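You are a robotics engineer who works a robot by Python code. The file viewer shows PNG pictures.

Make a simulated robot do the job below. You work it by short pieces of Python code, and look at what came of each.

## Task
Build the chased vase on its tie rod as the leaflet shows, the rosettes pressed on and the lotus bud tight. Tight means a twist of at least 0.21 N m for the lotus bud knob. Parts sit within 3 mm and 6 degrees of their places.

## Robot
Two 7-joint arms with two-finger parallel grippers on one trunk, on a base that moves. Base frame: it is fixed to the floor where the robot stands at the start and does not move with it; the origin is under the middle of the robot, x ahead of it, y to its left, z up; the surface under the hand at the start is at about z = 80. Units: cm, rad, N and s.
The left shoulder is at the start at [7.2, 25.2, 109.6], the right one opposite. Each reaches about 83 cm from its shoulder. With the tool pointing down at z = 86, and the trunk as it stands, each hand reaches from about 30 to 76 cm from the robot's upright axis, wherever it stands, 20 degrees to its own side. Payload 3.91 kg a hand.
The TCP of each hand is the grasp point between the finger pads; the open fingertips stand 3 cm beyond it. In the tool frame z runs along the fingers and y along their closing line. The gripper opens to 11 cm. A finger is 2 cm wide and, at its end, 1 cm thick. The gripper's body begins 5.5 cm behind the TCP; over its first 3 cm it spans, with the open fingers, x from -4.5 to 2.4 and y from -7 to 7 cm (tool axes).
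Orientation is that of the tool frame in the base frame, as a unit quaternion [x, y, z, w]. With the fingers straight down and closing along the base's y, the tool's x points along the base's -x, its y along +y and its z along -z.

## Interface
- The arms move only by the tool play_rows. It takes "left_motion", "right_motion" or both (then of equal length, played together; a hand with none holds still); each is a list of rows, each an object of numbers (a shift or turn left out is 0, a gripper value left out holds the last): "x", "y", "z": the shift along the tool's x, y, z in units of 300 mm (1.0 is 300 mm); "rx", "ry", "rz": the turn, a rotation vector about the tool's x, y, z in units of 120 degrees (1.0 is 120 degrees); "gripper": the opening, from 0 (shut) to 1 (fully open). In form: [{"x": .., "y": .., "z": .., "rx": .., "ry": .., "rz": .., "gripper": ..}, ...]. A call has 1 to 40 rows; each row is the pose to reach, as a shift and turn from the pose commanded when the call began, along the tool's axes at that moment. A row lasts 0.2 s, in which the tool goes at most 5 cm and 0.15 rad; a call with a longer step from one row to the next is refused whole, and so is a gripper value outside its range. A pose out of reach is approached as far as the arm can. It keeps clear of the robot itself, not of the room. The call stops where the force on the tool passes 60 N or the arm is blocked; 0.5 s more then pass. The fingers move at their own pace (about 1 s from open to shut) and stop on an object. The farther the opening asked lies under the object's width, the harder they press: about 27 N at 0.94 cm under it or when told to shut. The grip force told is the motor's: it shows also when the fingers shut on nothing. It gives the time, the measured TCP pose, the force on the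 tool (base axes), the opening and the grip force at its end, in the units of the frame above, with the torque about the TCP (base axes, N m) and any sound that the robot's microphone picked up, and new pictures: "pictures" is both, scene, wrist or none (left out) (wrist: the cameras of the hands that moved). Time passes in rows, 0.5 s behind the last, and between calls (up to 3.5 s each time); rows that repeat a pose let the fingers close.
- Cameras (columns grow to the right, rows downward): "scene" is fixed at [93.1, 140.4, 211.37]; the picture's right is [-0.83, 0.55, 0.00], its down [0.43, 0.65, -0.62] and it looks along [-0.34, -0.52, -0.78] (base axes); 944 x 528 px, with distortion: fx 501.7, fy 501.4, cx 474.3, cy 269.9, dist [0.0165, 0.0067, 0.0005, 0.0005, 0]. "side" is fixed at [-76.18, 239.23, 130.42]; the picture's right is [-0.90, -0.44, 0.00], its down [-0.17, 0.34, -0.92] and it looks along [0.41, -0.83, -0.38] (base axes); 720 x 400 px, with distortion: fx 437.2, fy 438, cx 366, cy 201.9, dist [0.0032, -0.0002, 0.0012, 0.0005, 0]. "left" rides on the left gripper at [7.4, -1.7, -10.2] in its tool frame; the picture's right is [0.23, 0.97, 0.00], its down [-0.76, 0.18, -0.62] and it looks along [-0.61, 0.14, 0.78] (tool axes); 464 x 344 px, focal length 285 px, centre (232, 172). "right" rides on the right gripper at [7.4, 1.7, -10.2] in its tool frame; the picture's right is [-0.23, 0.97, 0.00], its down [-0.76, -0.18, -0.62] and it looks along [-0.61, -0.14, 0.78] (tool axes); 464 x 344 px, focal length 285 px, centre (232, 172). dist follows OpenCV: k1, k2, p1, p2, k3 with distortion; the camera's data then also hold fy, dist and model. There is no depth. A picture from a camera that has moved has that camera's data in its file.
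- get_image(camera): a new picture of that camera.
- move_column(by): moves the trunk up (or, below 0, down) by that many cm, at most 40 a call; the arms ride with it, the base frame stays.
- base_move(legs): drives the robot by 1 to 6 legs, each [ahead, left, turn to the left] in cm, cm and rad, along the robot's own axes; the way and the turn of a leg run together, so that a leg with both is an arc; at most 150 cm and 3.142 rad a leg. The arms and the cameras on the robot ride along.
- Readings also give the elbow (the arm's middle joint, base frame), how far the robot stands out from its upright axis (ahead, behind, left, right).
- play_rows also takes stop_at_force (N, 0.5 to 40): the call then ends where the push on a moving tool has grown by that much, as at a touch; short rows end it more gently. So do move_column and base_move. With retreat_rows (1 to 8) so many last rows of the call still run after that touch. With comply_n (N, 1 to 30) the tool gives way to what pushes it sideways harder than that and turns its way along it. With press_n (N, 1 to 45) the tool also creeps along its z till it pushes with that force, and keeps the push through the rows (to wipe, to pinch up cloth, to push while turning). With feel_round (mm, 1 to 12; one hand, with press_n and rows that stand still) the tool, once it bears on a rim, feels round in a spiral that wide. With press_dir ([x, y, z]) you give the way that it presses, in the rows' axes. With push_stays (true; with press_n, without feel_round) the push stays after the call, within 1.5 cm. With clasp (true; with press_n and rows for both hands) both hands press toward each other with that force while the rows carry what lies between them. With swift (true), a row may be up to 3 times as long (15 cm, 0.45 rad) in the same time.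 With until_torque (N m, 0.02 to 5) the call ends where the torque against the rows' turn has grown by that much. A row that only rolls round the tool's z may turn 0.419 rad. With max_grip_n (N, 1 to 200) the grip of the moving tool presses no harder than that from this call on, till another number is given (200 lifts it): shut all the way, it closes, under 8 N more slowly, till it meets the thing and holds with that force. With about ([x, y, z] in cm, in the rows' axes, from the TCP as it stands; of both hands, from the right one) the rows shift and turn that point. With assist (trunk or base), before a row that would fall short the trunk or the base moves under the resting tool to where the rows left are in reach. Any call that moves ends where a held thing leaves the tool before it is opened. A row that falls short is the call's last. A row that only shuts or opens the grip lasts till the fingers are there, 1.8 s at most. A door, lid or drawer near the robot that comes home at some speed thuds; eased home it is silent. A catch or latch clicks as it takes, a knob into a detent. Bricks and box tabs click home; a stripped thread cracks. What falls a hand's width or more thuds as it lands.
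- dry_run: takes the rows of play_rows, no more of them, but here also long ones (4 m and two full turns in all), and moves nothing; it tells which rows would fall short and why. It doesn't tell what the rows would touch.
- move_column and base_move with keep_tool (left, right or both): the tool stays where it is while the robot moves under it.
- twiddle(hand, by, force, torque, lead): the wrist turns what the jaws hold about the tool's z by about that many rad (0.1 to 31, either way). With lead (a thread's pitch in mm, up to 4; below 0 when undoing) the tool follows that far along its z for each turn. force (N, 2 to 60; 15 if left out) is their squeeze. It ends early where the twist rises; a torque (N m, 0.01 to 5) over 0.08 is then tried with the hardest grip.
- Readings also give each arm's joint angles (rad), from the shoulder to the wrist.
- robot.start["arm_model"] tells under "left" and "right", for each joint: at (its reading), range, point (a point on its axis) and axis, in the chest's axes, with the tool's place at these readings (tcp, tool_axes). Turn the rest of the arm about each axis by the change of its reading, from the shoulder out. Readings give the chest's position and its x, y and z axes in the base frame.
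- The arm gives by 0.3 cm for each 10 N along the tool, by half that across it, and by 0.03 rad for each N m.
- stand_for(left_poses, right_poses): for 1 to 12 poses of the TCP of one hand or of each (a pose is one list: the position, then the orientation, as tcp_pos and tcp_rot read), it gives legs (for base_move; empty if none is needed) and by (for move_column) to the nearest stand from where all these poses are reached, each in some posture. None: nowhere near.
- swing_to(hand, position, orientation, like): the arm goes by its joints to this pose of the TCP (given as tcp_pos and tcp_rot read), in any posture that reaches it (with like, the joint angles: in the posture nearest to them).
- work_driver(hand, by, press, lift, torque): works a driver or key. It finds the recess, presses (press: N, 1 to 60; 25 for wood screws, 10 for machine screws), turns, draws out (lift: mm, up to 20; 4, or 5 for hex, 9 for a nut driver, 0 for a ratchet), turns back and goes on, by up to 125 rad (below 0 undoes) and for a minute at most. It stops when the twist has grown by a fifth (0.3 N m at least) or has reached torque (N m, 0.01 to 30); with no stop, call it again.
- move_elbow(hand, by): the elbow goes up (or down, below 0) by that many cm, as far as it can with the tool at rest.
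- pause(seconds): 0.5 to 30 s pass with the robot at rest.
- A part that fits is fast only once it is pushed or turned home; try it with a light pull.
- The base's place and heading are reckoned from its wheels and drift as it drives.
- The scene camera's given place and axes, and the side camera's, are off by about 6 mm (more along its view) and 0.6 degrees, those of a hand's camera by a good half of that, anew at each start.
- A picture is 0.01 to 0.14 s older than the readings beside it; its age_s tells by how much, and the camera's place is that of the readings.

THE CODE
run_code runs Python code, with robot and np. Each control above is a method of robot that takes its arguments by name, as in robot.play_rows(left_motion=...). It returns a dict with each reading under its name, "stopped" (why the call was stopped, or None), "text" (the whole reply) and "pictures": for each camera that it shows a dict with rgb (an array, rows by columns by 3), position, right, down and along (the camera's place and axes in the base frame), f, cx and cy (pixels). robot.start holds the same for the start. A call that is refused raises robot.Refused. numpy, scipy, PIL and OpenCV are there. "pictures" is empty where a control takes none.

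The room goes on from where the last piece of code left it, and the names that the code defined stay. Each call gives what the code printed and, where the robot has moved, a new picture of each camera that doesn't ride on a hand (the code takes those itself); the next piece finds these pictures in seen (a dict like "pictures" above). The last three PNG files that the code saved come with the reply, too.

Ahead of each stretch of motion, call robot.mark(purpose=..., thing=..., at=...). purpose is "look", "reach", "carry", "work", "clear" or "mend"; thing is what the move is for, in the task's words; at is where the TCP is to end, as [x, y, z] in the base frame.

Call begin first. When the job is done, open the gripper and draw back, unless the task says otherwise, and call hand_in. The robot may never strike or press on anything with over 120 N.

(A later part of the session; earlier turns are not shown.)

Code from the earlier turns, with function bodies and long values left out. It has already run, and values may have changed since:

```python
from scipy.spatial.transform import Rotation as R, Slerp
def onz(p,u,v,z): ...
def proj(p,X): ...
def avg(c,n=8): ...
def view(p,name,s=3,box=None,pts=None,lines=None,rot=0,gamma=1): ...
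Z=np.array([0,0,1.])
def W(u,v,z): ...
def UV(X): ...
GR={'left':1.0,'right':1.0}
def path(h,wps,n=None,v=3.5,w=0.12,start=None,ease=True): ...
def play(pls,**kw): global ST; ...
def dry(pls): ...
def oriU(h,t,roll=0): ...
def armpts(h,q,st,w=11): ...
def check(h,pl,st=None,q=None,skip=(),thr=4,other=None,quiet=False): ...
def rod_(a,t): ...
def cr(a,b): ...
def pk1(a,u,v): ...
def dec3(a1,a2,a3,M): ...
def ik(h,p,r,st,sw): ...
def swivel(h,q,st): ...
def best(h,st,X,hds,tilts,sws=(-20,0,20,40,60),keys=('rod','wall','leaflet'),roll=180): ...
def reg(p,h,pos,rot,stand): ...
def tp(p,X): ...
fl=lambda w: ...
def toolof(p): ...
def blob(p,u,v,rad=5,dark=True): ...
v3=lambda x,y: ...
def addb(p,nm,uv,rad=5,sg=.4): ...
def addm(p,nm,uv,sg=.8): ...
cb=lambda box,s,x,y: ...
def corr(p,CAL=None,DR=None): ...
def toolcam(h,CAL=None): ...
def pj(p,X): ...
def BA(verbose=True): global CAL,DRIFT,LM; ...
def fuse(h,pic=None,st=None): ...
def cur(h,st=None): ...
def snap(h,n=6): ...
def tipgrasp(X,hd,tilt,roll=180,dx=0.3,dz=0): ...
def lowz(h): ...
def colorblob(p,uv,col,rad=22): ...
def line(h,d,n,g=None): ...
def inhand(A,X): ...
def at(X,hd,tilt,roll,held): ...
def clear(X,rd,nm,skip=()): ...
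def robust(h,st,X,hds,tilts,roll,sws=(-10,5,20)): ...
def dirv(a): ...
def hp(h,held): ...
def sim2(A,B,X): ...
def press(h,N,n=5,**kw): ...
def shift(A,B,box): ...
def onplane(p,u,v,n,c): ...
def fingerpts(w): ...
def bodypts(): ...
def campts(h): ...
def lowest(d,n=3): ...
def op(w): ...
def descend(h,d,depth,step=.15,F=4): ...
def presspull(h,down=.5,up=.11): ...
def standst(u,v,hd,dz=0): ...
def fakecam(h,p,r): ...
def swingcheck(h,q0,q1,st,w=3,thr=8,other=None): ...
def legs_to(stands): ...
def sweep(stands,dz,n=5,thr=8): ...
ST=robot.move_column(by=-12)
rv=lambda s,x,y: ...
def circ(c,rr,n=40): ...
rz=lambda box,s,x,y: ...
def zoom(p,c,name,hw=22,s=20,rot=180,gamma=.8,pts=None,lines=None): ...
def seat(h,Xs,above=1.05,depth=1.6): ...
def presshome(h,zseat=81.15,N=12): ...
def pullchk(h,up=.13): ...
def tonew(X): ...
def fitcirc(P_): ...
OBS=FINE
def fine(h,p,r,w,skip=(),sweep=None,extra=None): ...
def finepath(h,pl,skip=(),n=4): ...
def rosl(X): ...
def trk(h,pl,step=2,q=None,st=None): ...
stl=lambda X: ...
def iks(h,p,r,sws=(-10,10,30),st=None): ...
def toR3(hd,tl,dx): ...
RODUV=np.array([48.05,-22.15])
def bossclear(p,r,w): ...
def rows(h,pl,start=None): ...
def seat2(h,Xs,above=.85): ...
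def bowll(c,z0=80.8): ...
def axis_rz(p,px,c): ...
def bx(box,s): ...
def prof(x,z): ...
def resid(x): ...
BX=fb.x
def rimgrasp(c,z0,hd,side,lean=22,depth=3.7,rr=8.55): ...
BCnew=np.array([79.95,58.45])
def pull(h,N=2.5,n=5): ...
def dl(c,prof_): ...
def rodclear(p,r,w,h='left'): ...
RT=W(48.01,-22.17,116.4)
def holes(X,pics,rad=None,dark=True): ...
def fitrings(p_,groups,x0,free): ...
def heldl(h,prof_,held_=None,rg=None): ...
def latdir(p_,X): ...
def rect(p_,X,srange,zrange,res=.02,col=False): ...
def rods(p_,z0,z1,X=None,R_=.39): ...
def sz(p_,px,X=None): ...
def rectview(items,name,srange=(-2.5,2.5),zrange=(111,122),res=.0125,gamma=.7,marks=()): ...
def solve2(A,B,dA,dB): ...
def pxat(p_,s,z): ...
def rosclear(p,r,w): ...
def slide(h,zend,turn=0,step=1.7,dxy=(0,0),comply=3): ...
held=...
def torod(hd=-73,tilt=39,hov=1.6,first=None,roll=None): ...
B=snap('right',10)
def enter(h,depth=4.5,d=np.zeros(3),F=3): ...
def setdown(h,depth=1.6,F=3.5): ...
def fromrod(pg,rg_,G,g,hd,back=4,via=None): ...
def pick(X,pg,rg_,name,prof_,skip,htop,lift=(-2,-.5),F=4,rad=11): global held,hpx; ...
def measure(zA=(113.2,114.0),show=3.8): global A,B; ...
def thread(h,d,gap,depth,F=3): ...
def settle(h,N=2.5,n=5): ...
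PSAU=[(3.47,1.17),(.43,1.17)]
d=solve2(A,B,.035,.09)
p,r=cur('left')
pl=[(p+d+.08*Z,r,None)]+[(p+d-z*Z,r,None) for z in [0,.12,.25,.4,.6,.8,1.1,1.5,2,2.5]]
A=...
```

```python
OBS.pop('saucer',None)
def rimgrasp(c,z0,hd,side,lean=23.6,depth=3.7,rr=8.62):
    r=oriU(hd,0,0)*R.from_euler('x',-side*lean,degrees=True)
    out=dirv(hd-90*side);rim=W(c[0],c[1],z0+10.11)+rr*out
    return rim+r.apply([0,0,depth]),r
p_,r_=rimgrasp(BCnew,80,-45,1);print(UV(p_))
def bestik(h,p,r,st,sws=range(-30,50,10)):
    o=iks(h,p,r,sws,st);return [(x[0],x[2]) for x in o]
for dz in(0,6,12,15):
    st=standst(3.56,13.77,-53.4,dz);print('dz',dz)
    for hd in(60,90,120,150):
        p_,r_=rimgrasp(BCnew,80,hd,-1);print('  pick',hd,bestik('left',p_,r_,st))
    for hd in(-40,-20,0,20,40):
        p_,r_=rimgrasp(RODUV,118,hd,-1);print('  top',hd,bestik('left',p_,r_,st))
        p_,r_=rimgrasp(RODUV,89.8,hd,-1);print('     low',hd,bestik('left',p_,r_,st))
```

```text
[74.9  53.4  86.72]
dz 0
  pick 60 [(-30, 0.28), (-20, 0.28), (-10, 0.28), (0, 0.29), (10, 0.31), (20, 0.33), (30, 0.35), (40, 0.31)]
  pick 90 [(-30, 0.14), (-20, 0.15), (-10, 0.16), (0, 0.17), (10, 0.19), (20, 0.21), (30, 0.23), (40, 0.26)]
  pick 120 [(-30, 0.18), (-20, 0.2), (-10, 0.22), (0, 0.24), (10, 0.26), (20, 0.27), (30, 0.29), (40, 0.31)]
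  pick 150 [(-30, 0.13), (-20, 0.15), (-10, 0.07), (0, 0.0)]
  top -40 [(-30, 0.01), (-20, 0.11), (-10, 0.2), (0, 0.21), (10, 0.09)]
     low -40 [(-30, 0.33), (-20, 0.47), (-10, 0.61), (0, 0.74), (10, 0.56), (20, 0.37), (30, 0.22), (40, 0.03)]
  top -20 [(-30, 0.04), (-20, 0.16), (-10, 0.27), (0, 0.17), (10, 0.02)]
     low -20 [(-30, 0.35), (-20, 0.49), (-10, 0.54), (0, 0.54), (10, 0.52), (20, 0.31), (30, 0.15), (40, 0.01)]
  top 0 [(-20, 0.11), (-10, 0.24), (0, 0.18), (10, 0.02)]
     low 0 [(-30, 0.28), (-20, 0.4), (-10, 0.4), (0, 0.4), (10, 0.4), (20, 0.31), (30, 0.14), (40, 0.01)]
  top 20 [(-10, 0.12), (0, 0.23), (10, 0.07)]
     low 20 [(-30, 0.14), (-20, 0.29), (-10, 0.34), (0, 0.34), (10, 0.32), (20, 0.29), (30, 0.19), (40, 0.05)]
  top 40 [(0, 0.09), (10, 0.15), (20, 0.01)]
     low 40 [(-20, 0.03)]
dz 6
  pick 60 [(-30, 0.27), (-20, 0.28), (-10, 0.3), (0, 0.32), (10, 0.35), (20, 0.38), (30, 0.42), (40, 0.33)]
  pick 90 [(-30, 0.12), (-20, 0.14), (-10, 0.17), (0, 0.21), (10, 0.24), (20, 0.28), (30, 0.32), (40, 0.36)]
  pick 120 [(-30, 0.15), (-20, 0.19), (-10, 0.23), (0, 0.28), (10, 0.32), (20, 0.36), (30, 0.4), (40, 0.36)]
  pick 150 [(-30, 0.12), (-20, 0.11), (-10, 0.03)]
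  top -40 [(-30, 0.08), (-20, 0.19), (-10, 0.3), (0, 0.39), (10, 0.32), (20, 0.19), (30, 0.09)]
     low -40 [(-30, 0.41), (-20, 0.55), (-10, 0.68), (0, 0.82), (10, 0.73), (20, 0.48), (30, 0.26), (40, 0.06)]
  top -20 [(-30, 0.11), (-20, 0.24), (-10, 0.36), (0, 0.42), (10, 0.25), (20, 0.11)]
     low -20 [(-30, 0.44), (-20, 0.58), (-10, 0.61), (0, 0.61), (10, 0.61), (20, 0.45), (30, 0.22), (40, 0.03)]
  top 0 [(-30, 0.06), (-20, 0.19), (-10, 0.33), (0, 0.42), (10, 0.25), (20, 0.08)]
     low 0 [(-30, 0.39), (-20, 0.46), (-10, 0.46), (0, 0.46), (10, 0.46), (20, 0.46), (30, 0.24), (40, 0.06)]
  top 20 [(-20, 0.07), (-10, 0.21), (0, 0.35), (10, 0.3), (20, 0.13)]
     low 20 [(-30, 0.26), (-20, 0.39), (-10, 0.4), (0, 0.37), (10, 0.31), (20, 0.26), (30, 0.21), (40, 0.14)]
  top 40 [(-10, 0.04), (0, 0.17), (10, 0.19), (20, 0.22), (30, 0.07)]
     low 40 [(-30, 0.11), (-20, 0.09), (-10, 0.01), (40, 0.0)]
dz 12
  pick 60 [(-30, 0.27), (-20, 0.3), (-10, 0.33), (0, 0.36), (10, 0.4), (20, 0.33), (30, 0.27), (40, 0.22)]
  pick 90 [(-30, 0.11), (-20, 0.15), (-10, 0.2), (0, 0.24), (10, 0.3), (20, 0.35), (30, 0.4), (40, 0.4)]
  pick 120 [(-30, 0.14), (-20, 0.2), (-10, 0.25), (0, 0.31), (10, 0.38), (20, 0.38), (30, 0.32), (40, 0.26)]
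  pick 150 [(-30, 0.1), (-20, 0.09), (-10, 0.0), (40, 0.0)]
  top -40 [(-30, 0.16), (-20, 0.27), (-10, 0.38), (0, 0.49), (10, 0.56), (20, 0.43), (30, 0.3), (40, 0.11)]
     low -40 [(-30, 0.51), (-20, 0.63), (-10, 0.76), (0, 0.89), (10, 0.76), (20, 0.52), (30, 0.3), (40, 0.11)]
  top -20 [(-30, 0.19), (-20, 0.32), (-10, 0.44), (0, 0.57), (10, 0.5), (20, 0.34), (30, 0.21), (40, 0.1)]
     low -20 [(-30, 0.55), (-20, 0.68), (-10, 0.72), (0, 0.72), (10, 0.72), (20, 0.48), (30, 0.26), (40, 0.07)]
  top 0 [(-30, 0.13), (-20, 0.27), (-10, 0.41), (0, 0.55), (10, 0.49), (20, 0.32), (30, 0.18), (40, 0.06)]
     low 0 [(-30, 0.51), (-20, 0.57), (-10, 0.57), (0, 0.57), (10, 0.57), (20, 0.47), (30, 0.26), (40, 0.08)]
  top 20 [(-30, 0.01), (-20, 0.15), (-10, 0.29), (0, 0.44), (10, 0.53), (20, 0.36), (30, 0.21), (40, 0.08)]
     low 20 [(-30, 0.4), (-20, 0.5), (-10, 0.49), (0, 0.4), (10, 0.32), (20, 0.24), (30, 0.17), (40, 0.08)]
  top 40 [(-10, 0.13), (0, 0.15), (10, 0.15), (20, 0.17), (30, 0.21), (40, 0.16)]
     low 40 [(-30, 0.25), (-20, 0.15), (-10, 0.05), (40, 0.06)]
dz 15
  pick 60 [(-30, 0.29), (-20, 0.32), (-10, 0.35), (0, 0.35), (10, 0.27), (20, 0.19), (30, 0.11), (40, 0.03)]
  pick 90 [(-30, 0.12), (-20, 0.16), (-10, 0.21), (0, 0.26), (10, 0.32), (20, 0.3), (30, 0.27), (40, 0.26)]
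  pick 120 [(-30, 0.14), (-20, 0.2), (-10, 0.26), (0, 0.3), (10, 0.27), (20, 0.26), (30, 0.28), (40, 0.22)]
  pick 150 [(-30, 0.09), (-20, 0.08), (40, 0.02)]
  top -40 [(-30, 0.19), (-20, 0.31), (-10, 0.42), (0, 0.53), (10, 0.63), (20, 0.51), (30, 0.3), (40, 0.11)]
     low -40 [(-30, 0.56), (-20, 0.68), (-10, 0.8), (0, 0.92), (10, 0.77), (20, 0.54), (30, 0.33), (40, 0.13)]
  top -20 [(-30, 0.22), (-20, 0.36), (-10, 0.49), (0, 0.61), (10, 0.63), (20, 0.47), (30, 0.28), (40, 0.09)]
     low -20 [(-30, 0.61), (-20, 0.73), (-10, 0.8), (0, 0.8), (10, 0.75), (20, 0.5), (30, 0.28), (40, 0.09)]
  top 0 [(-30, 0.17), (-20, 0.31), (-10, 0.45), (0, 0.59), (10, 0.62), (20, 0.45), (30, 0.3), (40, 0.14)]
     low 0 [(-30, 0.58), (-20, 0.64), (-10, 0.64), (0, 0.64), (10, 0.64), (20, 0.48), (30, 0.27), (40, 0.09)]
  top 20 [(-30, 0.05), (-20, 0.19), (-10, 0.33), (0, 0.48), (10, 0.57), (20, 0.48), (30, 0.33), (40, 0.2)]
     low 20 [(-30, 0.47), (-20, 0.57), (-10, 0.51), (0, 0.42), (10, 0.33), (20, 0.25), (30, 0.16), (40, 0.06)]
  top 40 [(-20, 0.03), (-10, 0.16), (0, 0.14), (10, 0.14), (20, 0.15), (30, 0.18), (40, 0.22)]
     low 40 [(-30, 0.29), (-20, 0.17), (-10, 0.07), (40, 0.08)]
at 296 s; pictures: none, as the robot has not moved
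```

```python
S=avg('scene',8);S['hand']='scene';S=corr(S)
zoom(S,proj(S,W(*BCnew,87))[0],'a.png',hw=45,s=9,rot=0,lines=[circ(W(*BCnew,90.11),8.58),circ(W(*BCnew,80.25),.45)])
pb,rb=rimgrasp(BCnew,80,60,-1);azb=rb.apply([0,0,1])
p0,r0=cur('left');az0=r0.apply([0,0,1]);g=8/11;GR['left']=g;G=.27
lean=lambda hd,l:oriU(hd,0,0)*R.from_euler('x',l,degrees=True)
wps=[(p0-az0*2+.3*Z,r0,g),(p0-az0*7+W(1,0,0),r0,g),(W(57,-1,97),oriU(-55,22,0),.6),(W(67,24,98),oriU(-5,10,0)*R.from_euler('x',6,degrees=True),.4),(W(69,52,98),lean(45,18),G),(pb-azb*8.5,rb,G)]
pl=[(p0,r0,g)]+path('left',wps,v=4.2,w=.13);print(len(pl));trk('left',pl,5);q1=check('left',pl[3:],thr=5);print(dry({'left':pl+[(pb,rb,G)]}))
heldB=rb.inv().apply(W(*BCnew,80)-pb);print(heldB)
def bw(u,v,z,hd,hB=None,l=23.6): r=lean(hd,l);return W(u,v,z)-r.apply(heldB if hB is None else hB),r
wB=[bw(*BCnew,83,60),bw(76,48,91,45),bw(69,20,101,12),bw(59,-4,115,-12),bw(50.5,-15,119,-20),bw(48.08,-22.2,117.8,-20)]
plB=path('left',wB,v=4,w=.12,start=(pb,rb));trk('left',plB,4,q=q1);check('left',plB,q=q1,thr=7,skip=('bowl',))
print(dry({'left':pl[::2]+[(pb,rb,G)]+plB[::2]+[plB[-1],(plB[-1][0]-28*Z,plB[-1][1],None)]}))
```

```text
26
0 [ 48. -21.  92.] [ 1.73  0.75 -1.23  2.13  0.8  -1.43  1.04] sw -15 d 36 e 0.0 [ 60.  15. 101.]
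5 [51. -9. 97.] [ 1.79  1.07 -1.07  2.35  1.17 -1.58  1.06] sw -13 d 30 e 0.0 [ 62.  25. 106.]
10 [62.  9. 97.] [ 1.73  1.71 -1.03  2.31  1.52 -1.44  0.96] sw -3 d 31 e 0.0 [ 55.  44. 112.]
15 [68. 28. 98.] [ 1.77  2.17 -1.19  2.1   1.73 -1.36  0.93] sw 5 d 37 e 0.0 [ 43.  53. 116.]
20 [69. 48. 98.] [ 1.88  2.44 -1.39  1.7   1.9  -1.34  0.85] sw 5 d 47 e 0.0 [ 34.  56. 115.]
25 [71. 64. 95.] [ 2.02  2.38 -1.53  1.15  1.93 -1.3   0.71] sw 2 d 57 e 0.0 [ 36.  56. 111.]
left n 23 err 0.03 0.000 q [ 2.02  2.38 -1.53  1.15  1.93 -1.3   0.71] margin 0.13 j2 dq 0.18 elb [ 36.  56. 111.] {'bowl': (4.3, 'finger', 22)}
every row is in reach
[-0.   -3.85  9.02]
0 [74. 62. 88.] [ 2.14  2.29 -1.7   1.1   1.9  -1.19  0.71] sw 4 d 58 e 0.0 [ 38.  55. 108.]
4 [71. 53. 98.] [ 1.97  2.41 -1.42  1.49  1.95 -1.35  0.77] sw 1 d 51 e 0.0 [ 35.  56. 113.]
8 [ 69.  38. 104.] [ 1.89  2.34 -1.2   1.8   2.02 -1.43  0.89] sw -2 d 45 e 0.0 [ 37.  55. 115.]
12 [ 67.  24. 109.] [ 1.78  2.09 -0.87  1.92  2.08 -1.54  1.06] sw -8 d 42 e 0.0 [ 45.  51. 116.]
16 [ 63.  11. 118.] [ 2.08  1.45 -0.7   1.83  1.95 -1.99  1.42] sw -37 d 44 e 0.0 [ 58.  38. 112.]
20 [ 57.  -2. 124.] [ 2.47  1.04 -1.02  1.66  1.98 -1.98  1.53] sw -32 d 48 e 0.0 [ 61.  26. 118.]
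24 [ 51. -14. 125.] [ 2.48  0.7  -1.09  1.5   1.89 -1.88  1.58] sw -22 d 51 e 0.0 [ 59.  15. 121.]
25 [ 51. -15. 125.] [ 2.48  0.67 -1.1   1.48  1.88 -1.87  1.58] sw -22 d 51 e 0.0 [ 59.  14. 121.]
left n 26 err 0.03 0.000 q [ 2.48  0.67 -1.1   1.48  1.88 -1.87  1.58] margin 0.02 j6 dq 0.46 elb [ 59.  14. 121.] {'table': (3.7, 'finger', 0), 'shelf': (3.0, 'wrist', 12)}
every row is in reach
at 296 s; pictures: scene, side, a.png
```

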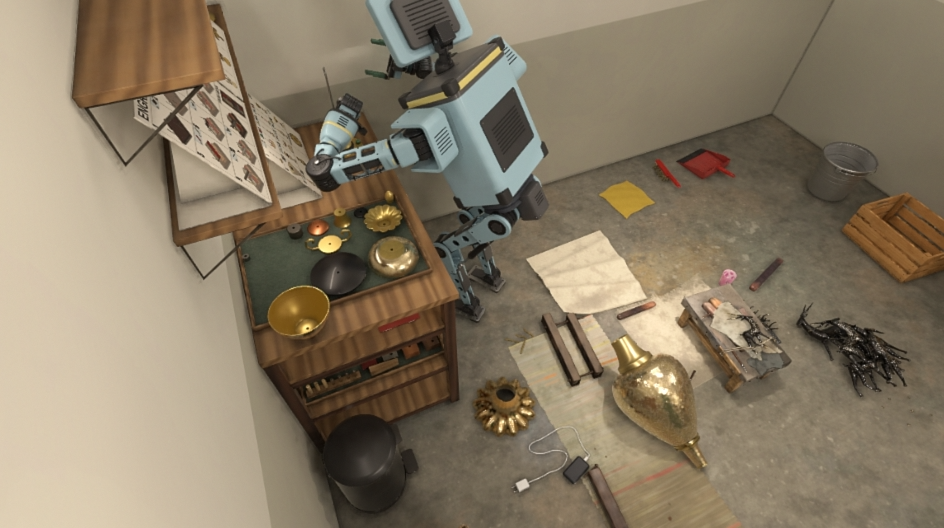

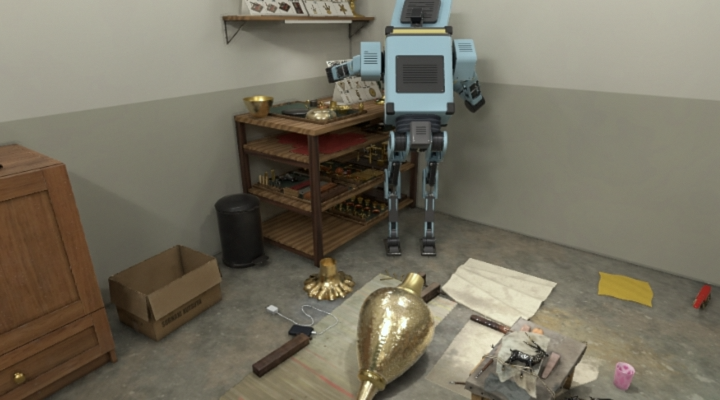

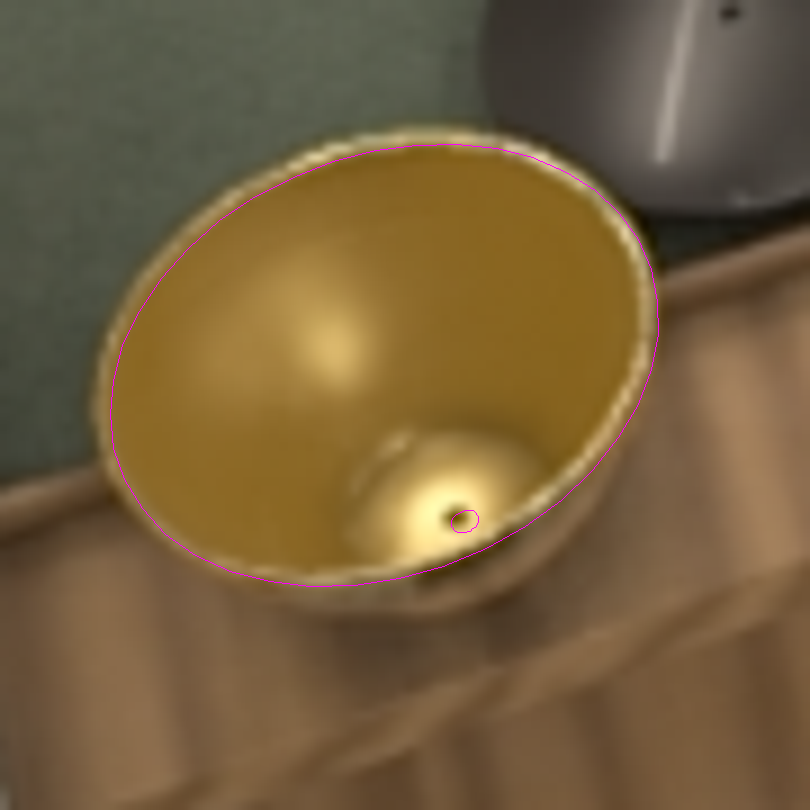

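```python
BCnew=np.array([80.1,58.35]);pb,rb=rimgrasp(BCnew,80,60,-1);azb=rb.apply([0,0,1])
wps[-1]=(pb-azb*8.5,rb,G)
pl=[(p0,r0,g)]+path('left',wps,v=4.2,w=.13)
robot.mark(purpose='reach',thing='bowl',at=pb.tolist())
play({'left':pl})
A=snap('left',8);ABW=A
view(A,'a.png',2.5,rot=180,gamma=.8,lines=[circ(W(*BCnew,90.11),8.58),circ(W(*BCnew,80.25),.45)])
```

```text
t 301.8 stopped: None
left pos [80.57 50.53 94.26] uv [70.68 63.63 94.26] F [-0.4, -0.3, 0.0] M [0.0, -0.01, 0.0] w 2.94 g 0.1 elbow uv [ 35.37  55.66 111.3 ] q [2.026, 2.379, -1.541, 1.15, 1.936, -1.297, 0.709]
  > left joints allow a turn about the tool's z of: [3.665, -2.618]
at 302 s; pictures: scene, side, a.png
```

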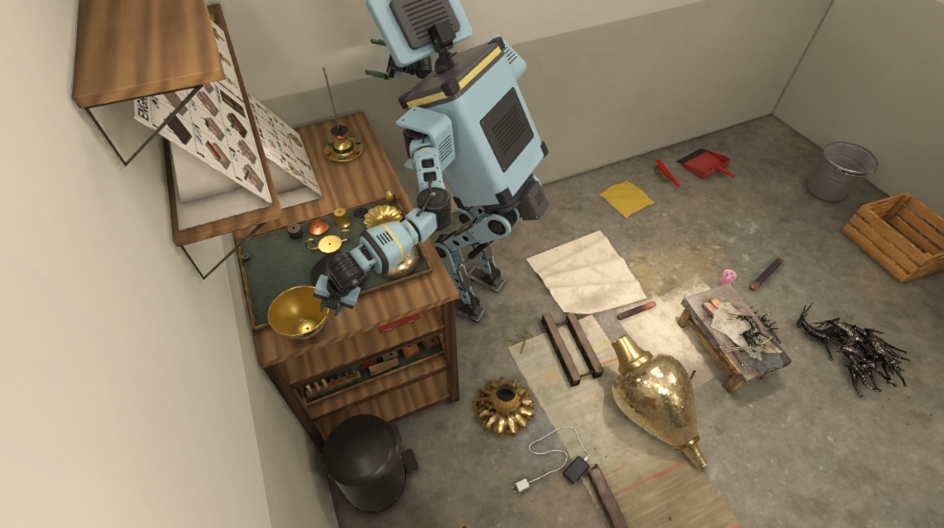

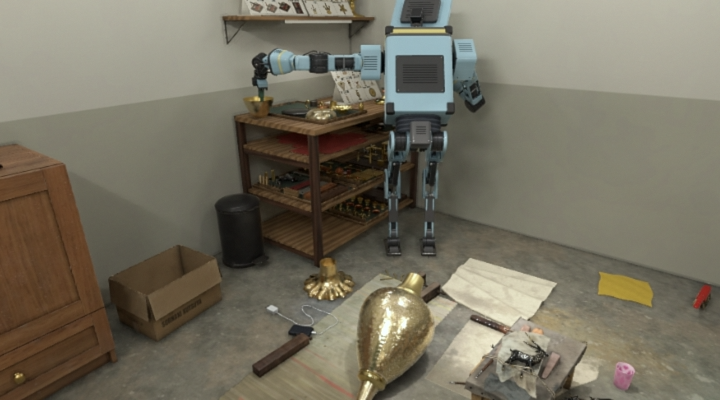

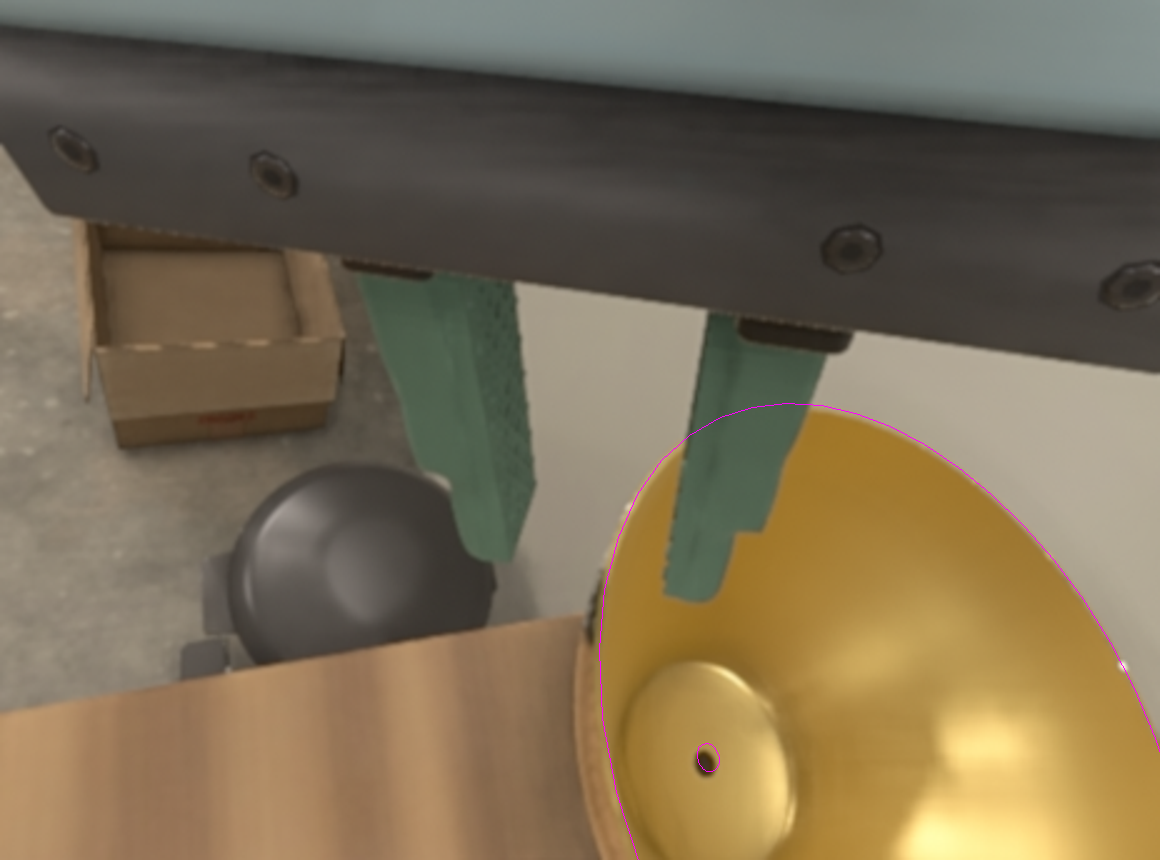

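```python
hp_=blob(A,*bx((0,0,464,344),2.5)(705,763),rad=7);BCn=UV(onz(A,*hp_,80.25))[:2];print(BCn)
BCnew=(BCn*2+BCnew)/3
pb,rb=rimgrasp(BCnew,80,60,-1,rr=8.68);azb=rb.apply([0,0,1])
pl=path('left',[(pb-azb*4,rb,.24),(pb,rb,.19)],v=1.6)
play({'left':pl},stop_at_force=4)
A=snap('left',6);e=rb.inv().apply(pb-cur('left')[0]);print(e)
if ST['stopped'] is None and abs(e[1])<.3:
    p,r=cur('left');play({'left':[(p,r,0.0)]});A=snap('left',8)
view(A,'a.png',2.5,rot=180,gamma=.8,lines=[circ(W(*BCnew,90.11),8.58),circ(W(*BCnew,80.25),.45)]);ABW1=A
```

```text
[79.89 58.18]
t 305.5 stopped: None
left pos [83.24 48.59 86.66] uv [73.65 62.18 86.66] F [0.5, 0.3, 1.0] M [0.01, 0.0, 0.0] w 2.13 g 0.1 elbow uv [ 38.67  54.68 107.72] q [2.164, 2.285, -1.738, 1.079, 1.897, -1.173, 0.696]
  > left joints allow a turn about the tool's z of: [3.665, -2.443]
[ 0.2  -0.18  0.09]
t 306.1 stopped: None
left pos [83.25 48.26 86.74] uv [73.71 61.85 86.74] F [0.5, -2.1, 1.2] M [-0.05, -0.2, -0.13] w 0.8 g 26.8 elbow uv [ 38.55  55.2  107.79] q [2.164, 2.288, -1.738, 1.086, 1.897, -1.169, 0.696]
  > left joints allow a turn about the tool's z of: [3.665, -2.443]
at 306 s; pictures: scene, side, a.png
```

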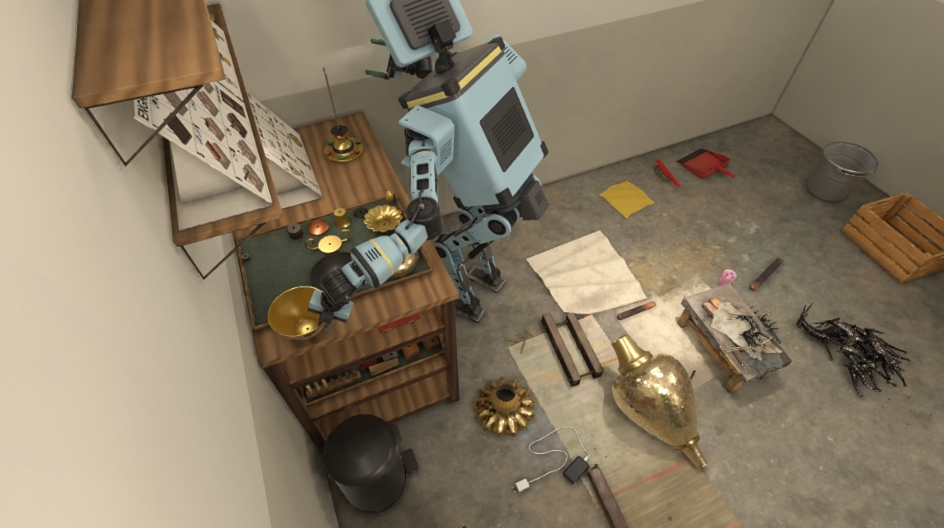

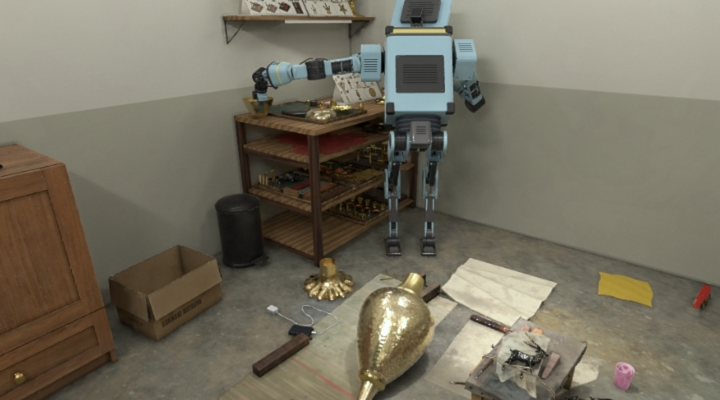

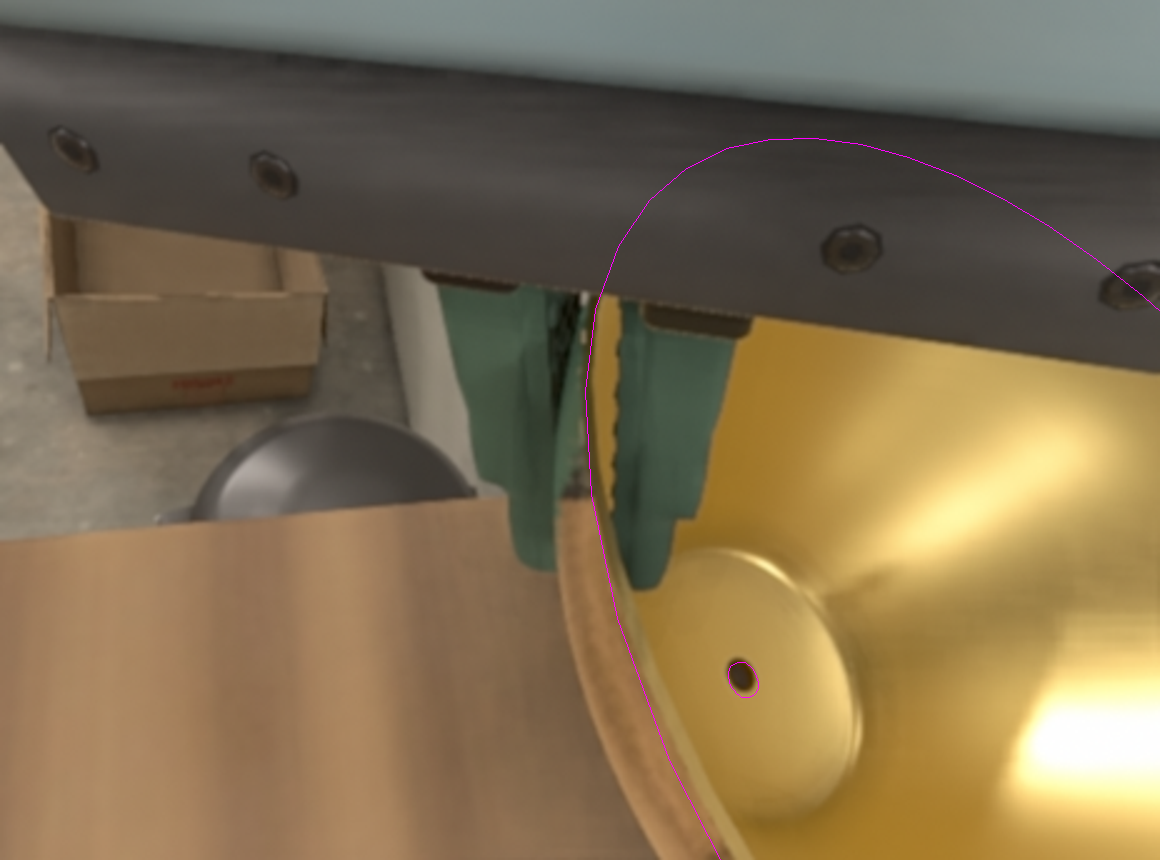

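```python
hpx=blob(A,*bx((0,0,464,344),2.5)(741,675),rad=9);print(hpx,UV(onz(A,*hpx,80.25)))
held=inhand(A,onz(A,*hpx,80.25)-.25*Z);upB=A['tr'].inv().apply(Z);print(held,upB)
p0,r0=cur('left')
robot.mark(purpose='carry',thing='bowl',at=bw(48.08,-22.2,117.8,-25,held)[0].tolist())
play({'left':path('left',[(p0+1.2*Z,r0),(p0+3.5*Z+W(-.3,-.6,0),r0)],v=1.2)})
A=snap('left',8);ABW2=A;h2_=blob(A,*hpx,rad=9);print(h2_)
view(A,'a.png',2.5,rot=180,gamma=.8,lines=heldl('left',[(8.58,10.11),(.45,.25)]))
OBS.pop('bowl',None)
for wB in ([(75,47,90,42),(68,20,98,0),(58,-4,110,-28),(51,-14,118.5,-30),(48.5,-21,118.6,-27),(48.08,-22.2,117.8,-27)],
           [(75,47,90,42),(68,20,97,0),(57,-5,106,-30),(52,-12,116,-35),(49.5,-18,119,-32),(48.08,-22.2,117.8,-30)]):
    plB=path('left',[bw(*w_,held) for w_ in wB],v=4,w=.12);trk('left',plB,3);check('left',plB,thr=7)
    print([UV(p+r.apply(held)).round(1).tolist() for p,r,_ in plB[-8:]])
```

```text
(np.float64(167.0281850262008), np.float64(73.46871268127487)) [79.94 58.36 80.25]
[-0.08 -3.79  9.  ] [-0.   -0.4  -0.92]
t 307.4 stopped: None
left pos [82.96 47.69 90.27] uv [73.53 61.24 90.27] F [0.2, 0.3, -4.0] M [0.18, 0.18, -0.01] w 0.79 g 26.8 elbow uv [ 37.7   55.11 109.66] q [2.086, 2.313, -1.642, 1.15, 1.901, -1.213, 0.754]
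  > left joints allow a turn about the tool's z of: [3.665, -2.618]
(np.float64(167.79175309723198), np.float64(74.84769969057054))
0 [73. 60. 91.] [ 2.07  2.34 -1.62  1.21  1.9  -1.23  0.75] sw 4 d 56 e 0.0 [ 37.  55. 110.]
3 [70. 52. 97.] [ 1.99  2.42 -1.45  1.53  1.95 -1.34  0.74] sw 1 d 50 e 0.0 [ 34.  56. 112.]
6 [ 69.  41. 101.] [ 1.95  2.36 -1.31  1.75  2.01 -1.42  0.74] sw -1 d 46 e 0.0 [ 36.  55. 114.]
9 [ 68.  29. 104.] [ 1.9   2.17 -1.15  1.86  2.06 -1.5   0.76] sw -5 d 43 e 0.0 [ 42.  53. 114.]
12 [ 66.  19. 108.] [ 1.84  1.9  -0.9   1.9   2.07 -1.63  0.9 ] sw -12 d 42 e 0.0 [ 50.  49. 114.]
15 [ 64.   8. 113.] [ 1.89  1.46 -0.67  1.83  1.99 -1.89  1.12] sw -29 d 44 e 0.0 [ 59.  38. 111.]
18 [ 60.  -1. 119.] [ 2.26  1.11 -0.9   1.68  1.98 -1.99  1.24] sw -34 d 47 e 0.0 [ 61.  27. 114.]
21 [ 54.  -9. 125.] [ 2.47  0.83 -1.05  1.51  1.99 -1.96  1.37] sw -28 d 51 e 0.0 [ 60.  19. 120.]
24 [ 51. -16. 125.] [ 2.47  0.66 -1.1   1.42  1.9  -1.88  1.43] sw -23 d 52 e 0.0 [ 58.  13. 121.]
left n 25 err 0.02 0.000 q [ 2.47  0.66 -1.1   1.42  1.9  -1.88  1.43] margin 0.02 j6 dq 0.16 elb [ 58.  13. 121.] {'shelf': (1.4, 'wrist', 13)}
[[57.9, -4.2, 110.2], [56.2, -6.9, 112.7], [54.3, -9.4, 115.6], [52.3, -11.9, 117.9], [50.6, -14.9, 118.5], [49.2, -18.7, 118.6], [48.4, -21.3, 118.5], [48.1, -22.2, 117.8]]
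0 [73. 60. 91.] [ 2.07  2.34 -1.62  1.21  1.9  -1.23  0.75] sw 4 d 56 e 0.0 [ 37.  55. 110.]
3 [70. 52. 97.] [ 1.99  2.42 -1.45  1.53  1.95 -1.34  0.74] sw 1 d 50 e 0.0 [ 34.  56. 113.]
6 [ 69.  41. 100.] [ 1.95  2.36 -1.32  1.75  2.   -1.42  0.73] sw -1 d 46 e 0.0 [ 37.  55. 114.]
9 [ 68.  29. 103.] [ 1.91  2.16 -1.17  1.87  2.05 -1.49  0.76] sw -4 d 43 e 0.0 [ 43.  53. 114.]
12 [ 66.  17. 106.] [ 1.86  1.89 -0.96  1.94  2.05 -1.58  0.9 ] sw -10 d 41 e 0.0 [ 50.  48. 113.]
15 [ 63.   6. 110.] [ 1.89  1.48 -0.79  1.9   1.98 -1.76  1.09] sw -23 d 42 e 0.0 [ 58.  38. 111.]
18 [ 59.  -2. 116.] [ 2.1   1.1  -0.78  1.75  1.95 -1.97  1.21] sw -34 d 46 e 0.0 [ 62.  26. 112.]
21 [ 54.  -9. 125.] [ 2.43  0.81 -1.01  1.48  1.98 -1.99  1.29] sw -30 d 51 e 0.0 [ 60.  18. 119.]
24 [ 52. -16. 125.] [ 2.44  0.64 -1.07  1.39  1.89 -1.91  1.37] sw -25 d 53 e 0.0 [ 58.  13. 121.]
left n 25 err 0.02 0.000 q [ 2.44  0.64 -1.07  1.39  1.89 -1.91  1.37] margin 0.02 j6 dq 0.16 elb [ 58.  13. 121.] {'shelf': (2.6, 'wrist', 13)}
[[56.6, -5.7, 106.6], [55.1, -7.8, 109.6], [53.6, -9.7, 113.1], [52.1, -11.9, 115.9], [50.7, -15.0, 118.1], [49.3, -18.5, 119.0], [48.4, -21.1, 118.3], [48.1, -22.2, 117.8]]
at 307 s; pictures: scene, side, a.png
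```

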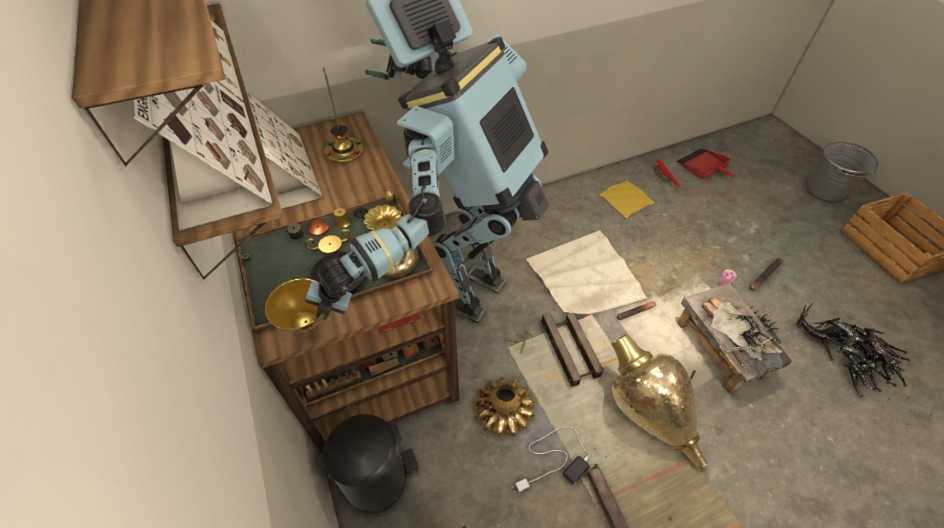

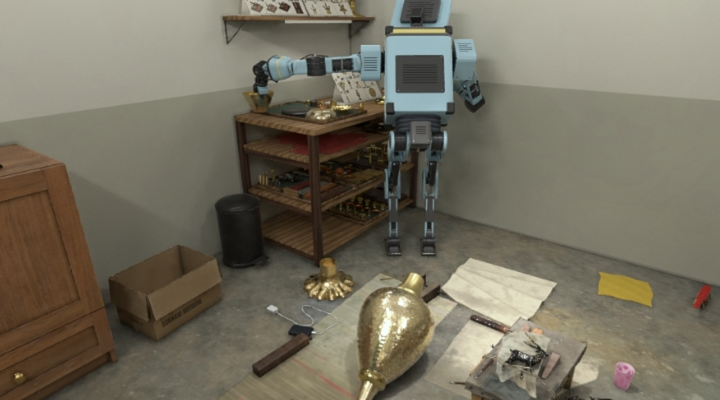

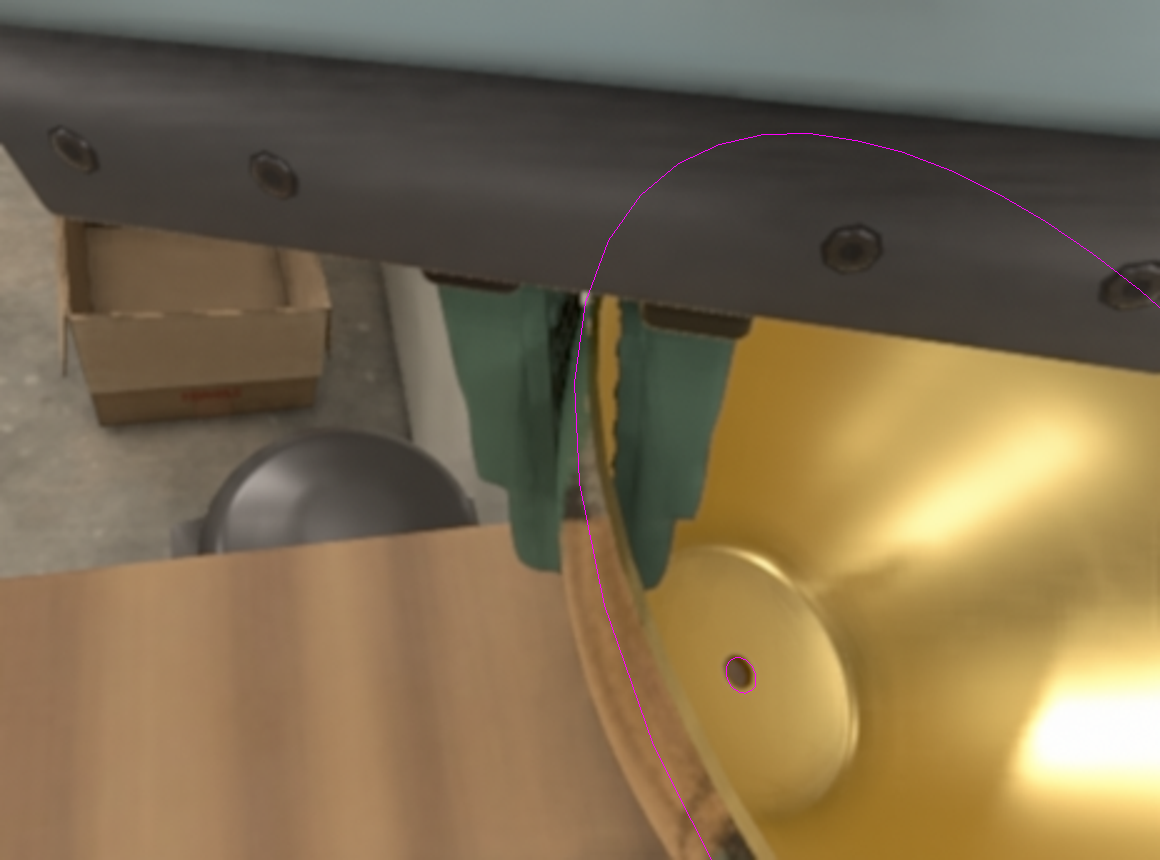

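```python
hpx=h2_
wB=[(74,47,90,42,24),(65,20,96.5,2,28),(56,-4,107,-22,34),(51.8,-12,116.5,-24,32),(49.3,-18.5,119,-22,26),(48.08,-22.2,117.9,-20,23.6)]
plB=path('left',[bw(*w_[:4],held,w_[4]) for w_ in wB],v=4,w=.12);trk('left',plB,3);check('left',plB,thr=7)
def bowlpts(p,r,hB=None):
    hB=held if hB is None else hB;ez=upB/np.linalg.norm(upB);ex=np.array([1.,0,0]);ey=np.cross(ez,ex);a=np.linspace(0,2*np.pi,24,endpoint=False)
    return p+r.apply(np.vstack([hB+z*ez+prof(BX,z)*(np.outer(np.cos(a),ex)+np.outer(np.sin(a),ey)) for z in(0,2,4,6,8,10.1)]))
res={}
ro=armpts('right',ST['right_joint angles'],ST,11)
for i,(p,r,_) in enumerate(plB+[(plB[-1][0]-z*Z,plB[-1][1],0) for z in (5,10,15,20)]):
    X=bowlpts(p,r);c=clear(X,np.zeros(len(X)),['b']*len(X));c['right']=(round((np.linalg.norm(X[:,None]-ro[0][None],axis=2)-ro[1][None]).min(),1),'')
    for k,x in c.items():
        if i>=len(plB) and k=='rod':continue
        if k not in res or x[0]<res[k][0]:res[k]=(x[0],i)
print({k:x for k,x in res.items() if x[0]<9})
print(dry({'left':plB+[(plB[-1][0]-28*Z,plB[-1][1],None)]}))
```

```text
0 [73. 60. 91.] [ 2.07  2.34 -1.62  1.21  1.9  -1.23  0.76] sw 4 d 56 e 0.0 [ 37.  55. 110.]
3 [69. 52. 97.] [ 2.    2.46 -1.46  1.56  1.95 -1.33  0.74] sw 1 d 50 e 0.0 [ 33.  56. 112.]
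6 [ 67.  41. 100.] [ 1.99  2.44 -1.36  1.82  2.02 -1.39  0.73] sw -2 d 44 e 0.0 [ 34.  56. 113.]
9 [ 65.  30. 102.] [ 1.98  2.28 -1.25  1.99  2.08 -1.41  0.77] sw -4 d 40 e 0.0 [ 39.  55. 113.]
12 [ 63.  18. 106.] [ 1.94  2.04 -1.08  2.08  2.13 -1.42  0.92] sw -8 d 38 e 0.0 [ 46.  51. 113.]
15 [ 60.   8. 110.] [ 1.93  1.68 -0.89  2.04  2.11 -1.51  1.12] sw -17 d 39 e 0.0 [ 55.  44. 112.]
18 [ 57.  -0. 117.] [ 2.1   1.26 -0.8   1.89  2.03 -1.74  1.35] sw -31 d 42 e 0.0 [ 61.  32. 112.]
21 [ 53.  -9. 125.] [ 2.35  0.86 -0.89  1.63  1.93 -1.92  1.54] sw -34 d 48 e 0.0 [ 61.  19. 118.]
24 [ 50. -16. 125.] [ 2.41  0.64 -0.99  1.48  1.82 -1.93  1.6 ] sw -27 d 51 e 0.0 [ 59.  13. 120.]
left n 25 err 0.03 0.000 q [ 2.41  0.64 -0.99  1.48  1.82 -1.93  1.6 ] margin 0.06 j6 dq 0.14 elb [ 59.  13. 120.] {'shelf': (4.6, 'fore', 18)}
{'rod': (2.1, 22), 'back': (8.0, 0), 'table': (2.8, 0), 'leaflet': (6.8, 12), 'bigblk': (5.6, 1), 'h2': (7.9, 6), 'right': (np.float64(8.9), 28)}
every row is in reach
at 307 s; pictures: scene, side
```

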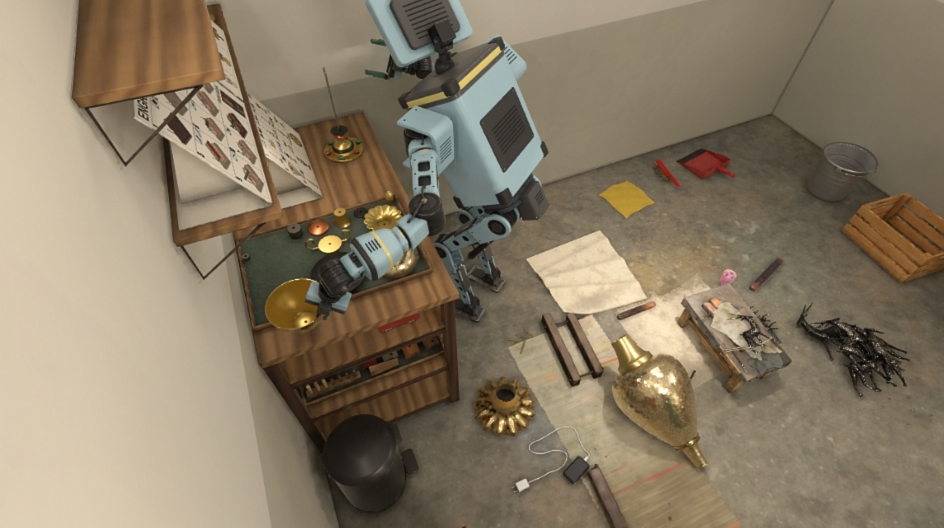

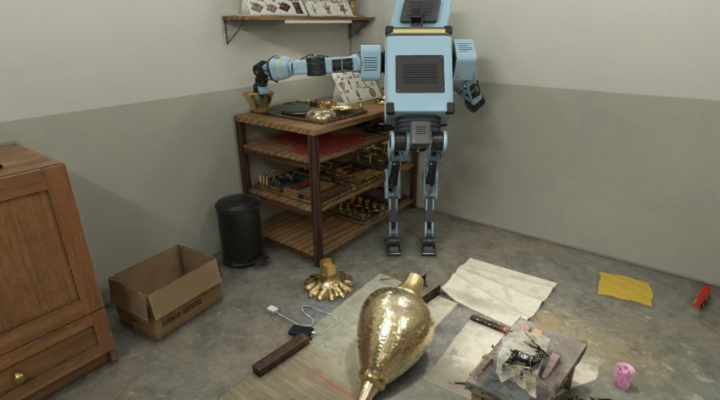

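```python
wB[3]=(51.8,-11.5,117,-24,32);wB[4]=(49.3,-18,119.5,-22,26);wB[5]=(48.08,-22.2,118.1,-20,23.6)
plB=path('left',[bw(*w_[:4],held,w_[4]) for w_ in wB],v=3.8,w=.12)
play({'left':plB})
A=snap('left',10);B=snap('right',10);print(UV(hp('left',held)),blob(A,*hpx,rad=9))
view(A,'b.png',2.5,rot=180,gamma=.8,lines=[np.array([RT,RT-30*Z])])
rectview([B],'a.png',srange=(-11,11),zrange=(111,132),res=.025)
```

```text
t 313.8 stopped: None
left pos [ 47.2  -23.92 125.06] uv [ 50.61 -15.45 125.06] F [0.0, -0.4, -4.3] M [0.25, -0.16, -0.05] w 0.79 g 27.1 elbow uv [ 58.14  14.64 122.27] q [2.539, 0.684, -1.178, 1.468, 1.915, -1.838, 1.56]
  > left joints allow a turn about the tool's z of: [4.538, -1.571]
[ 48.33 -22.13 118.33] (np.float64(166.0060760473301), np.float64(76.66911287849173))
at 314 s; pictures: scene, side, b.png, a.png
```

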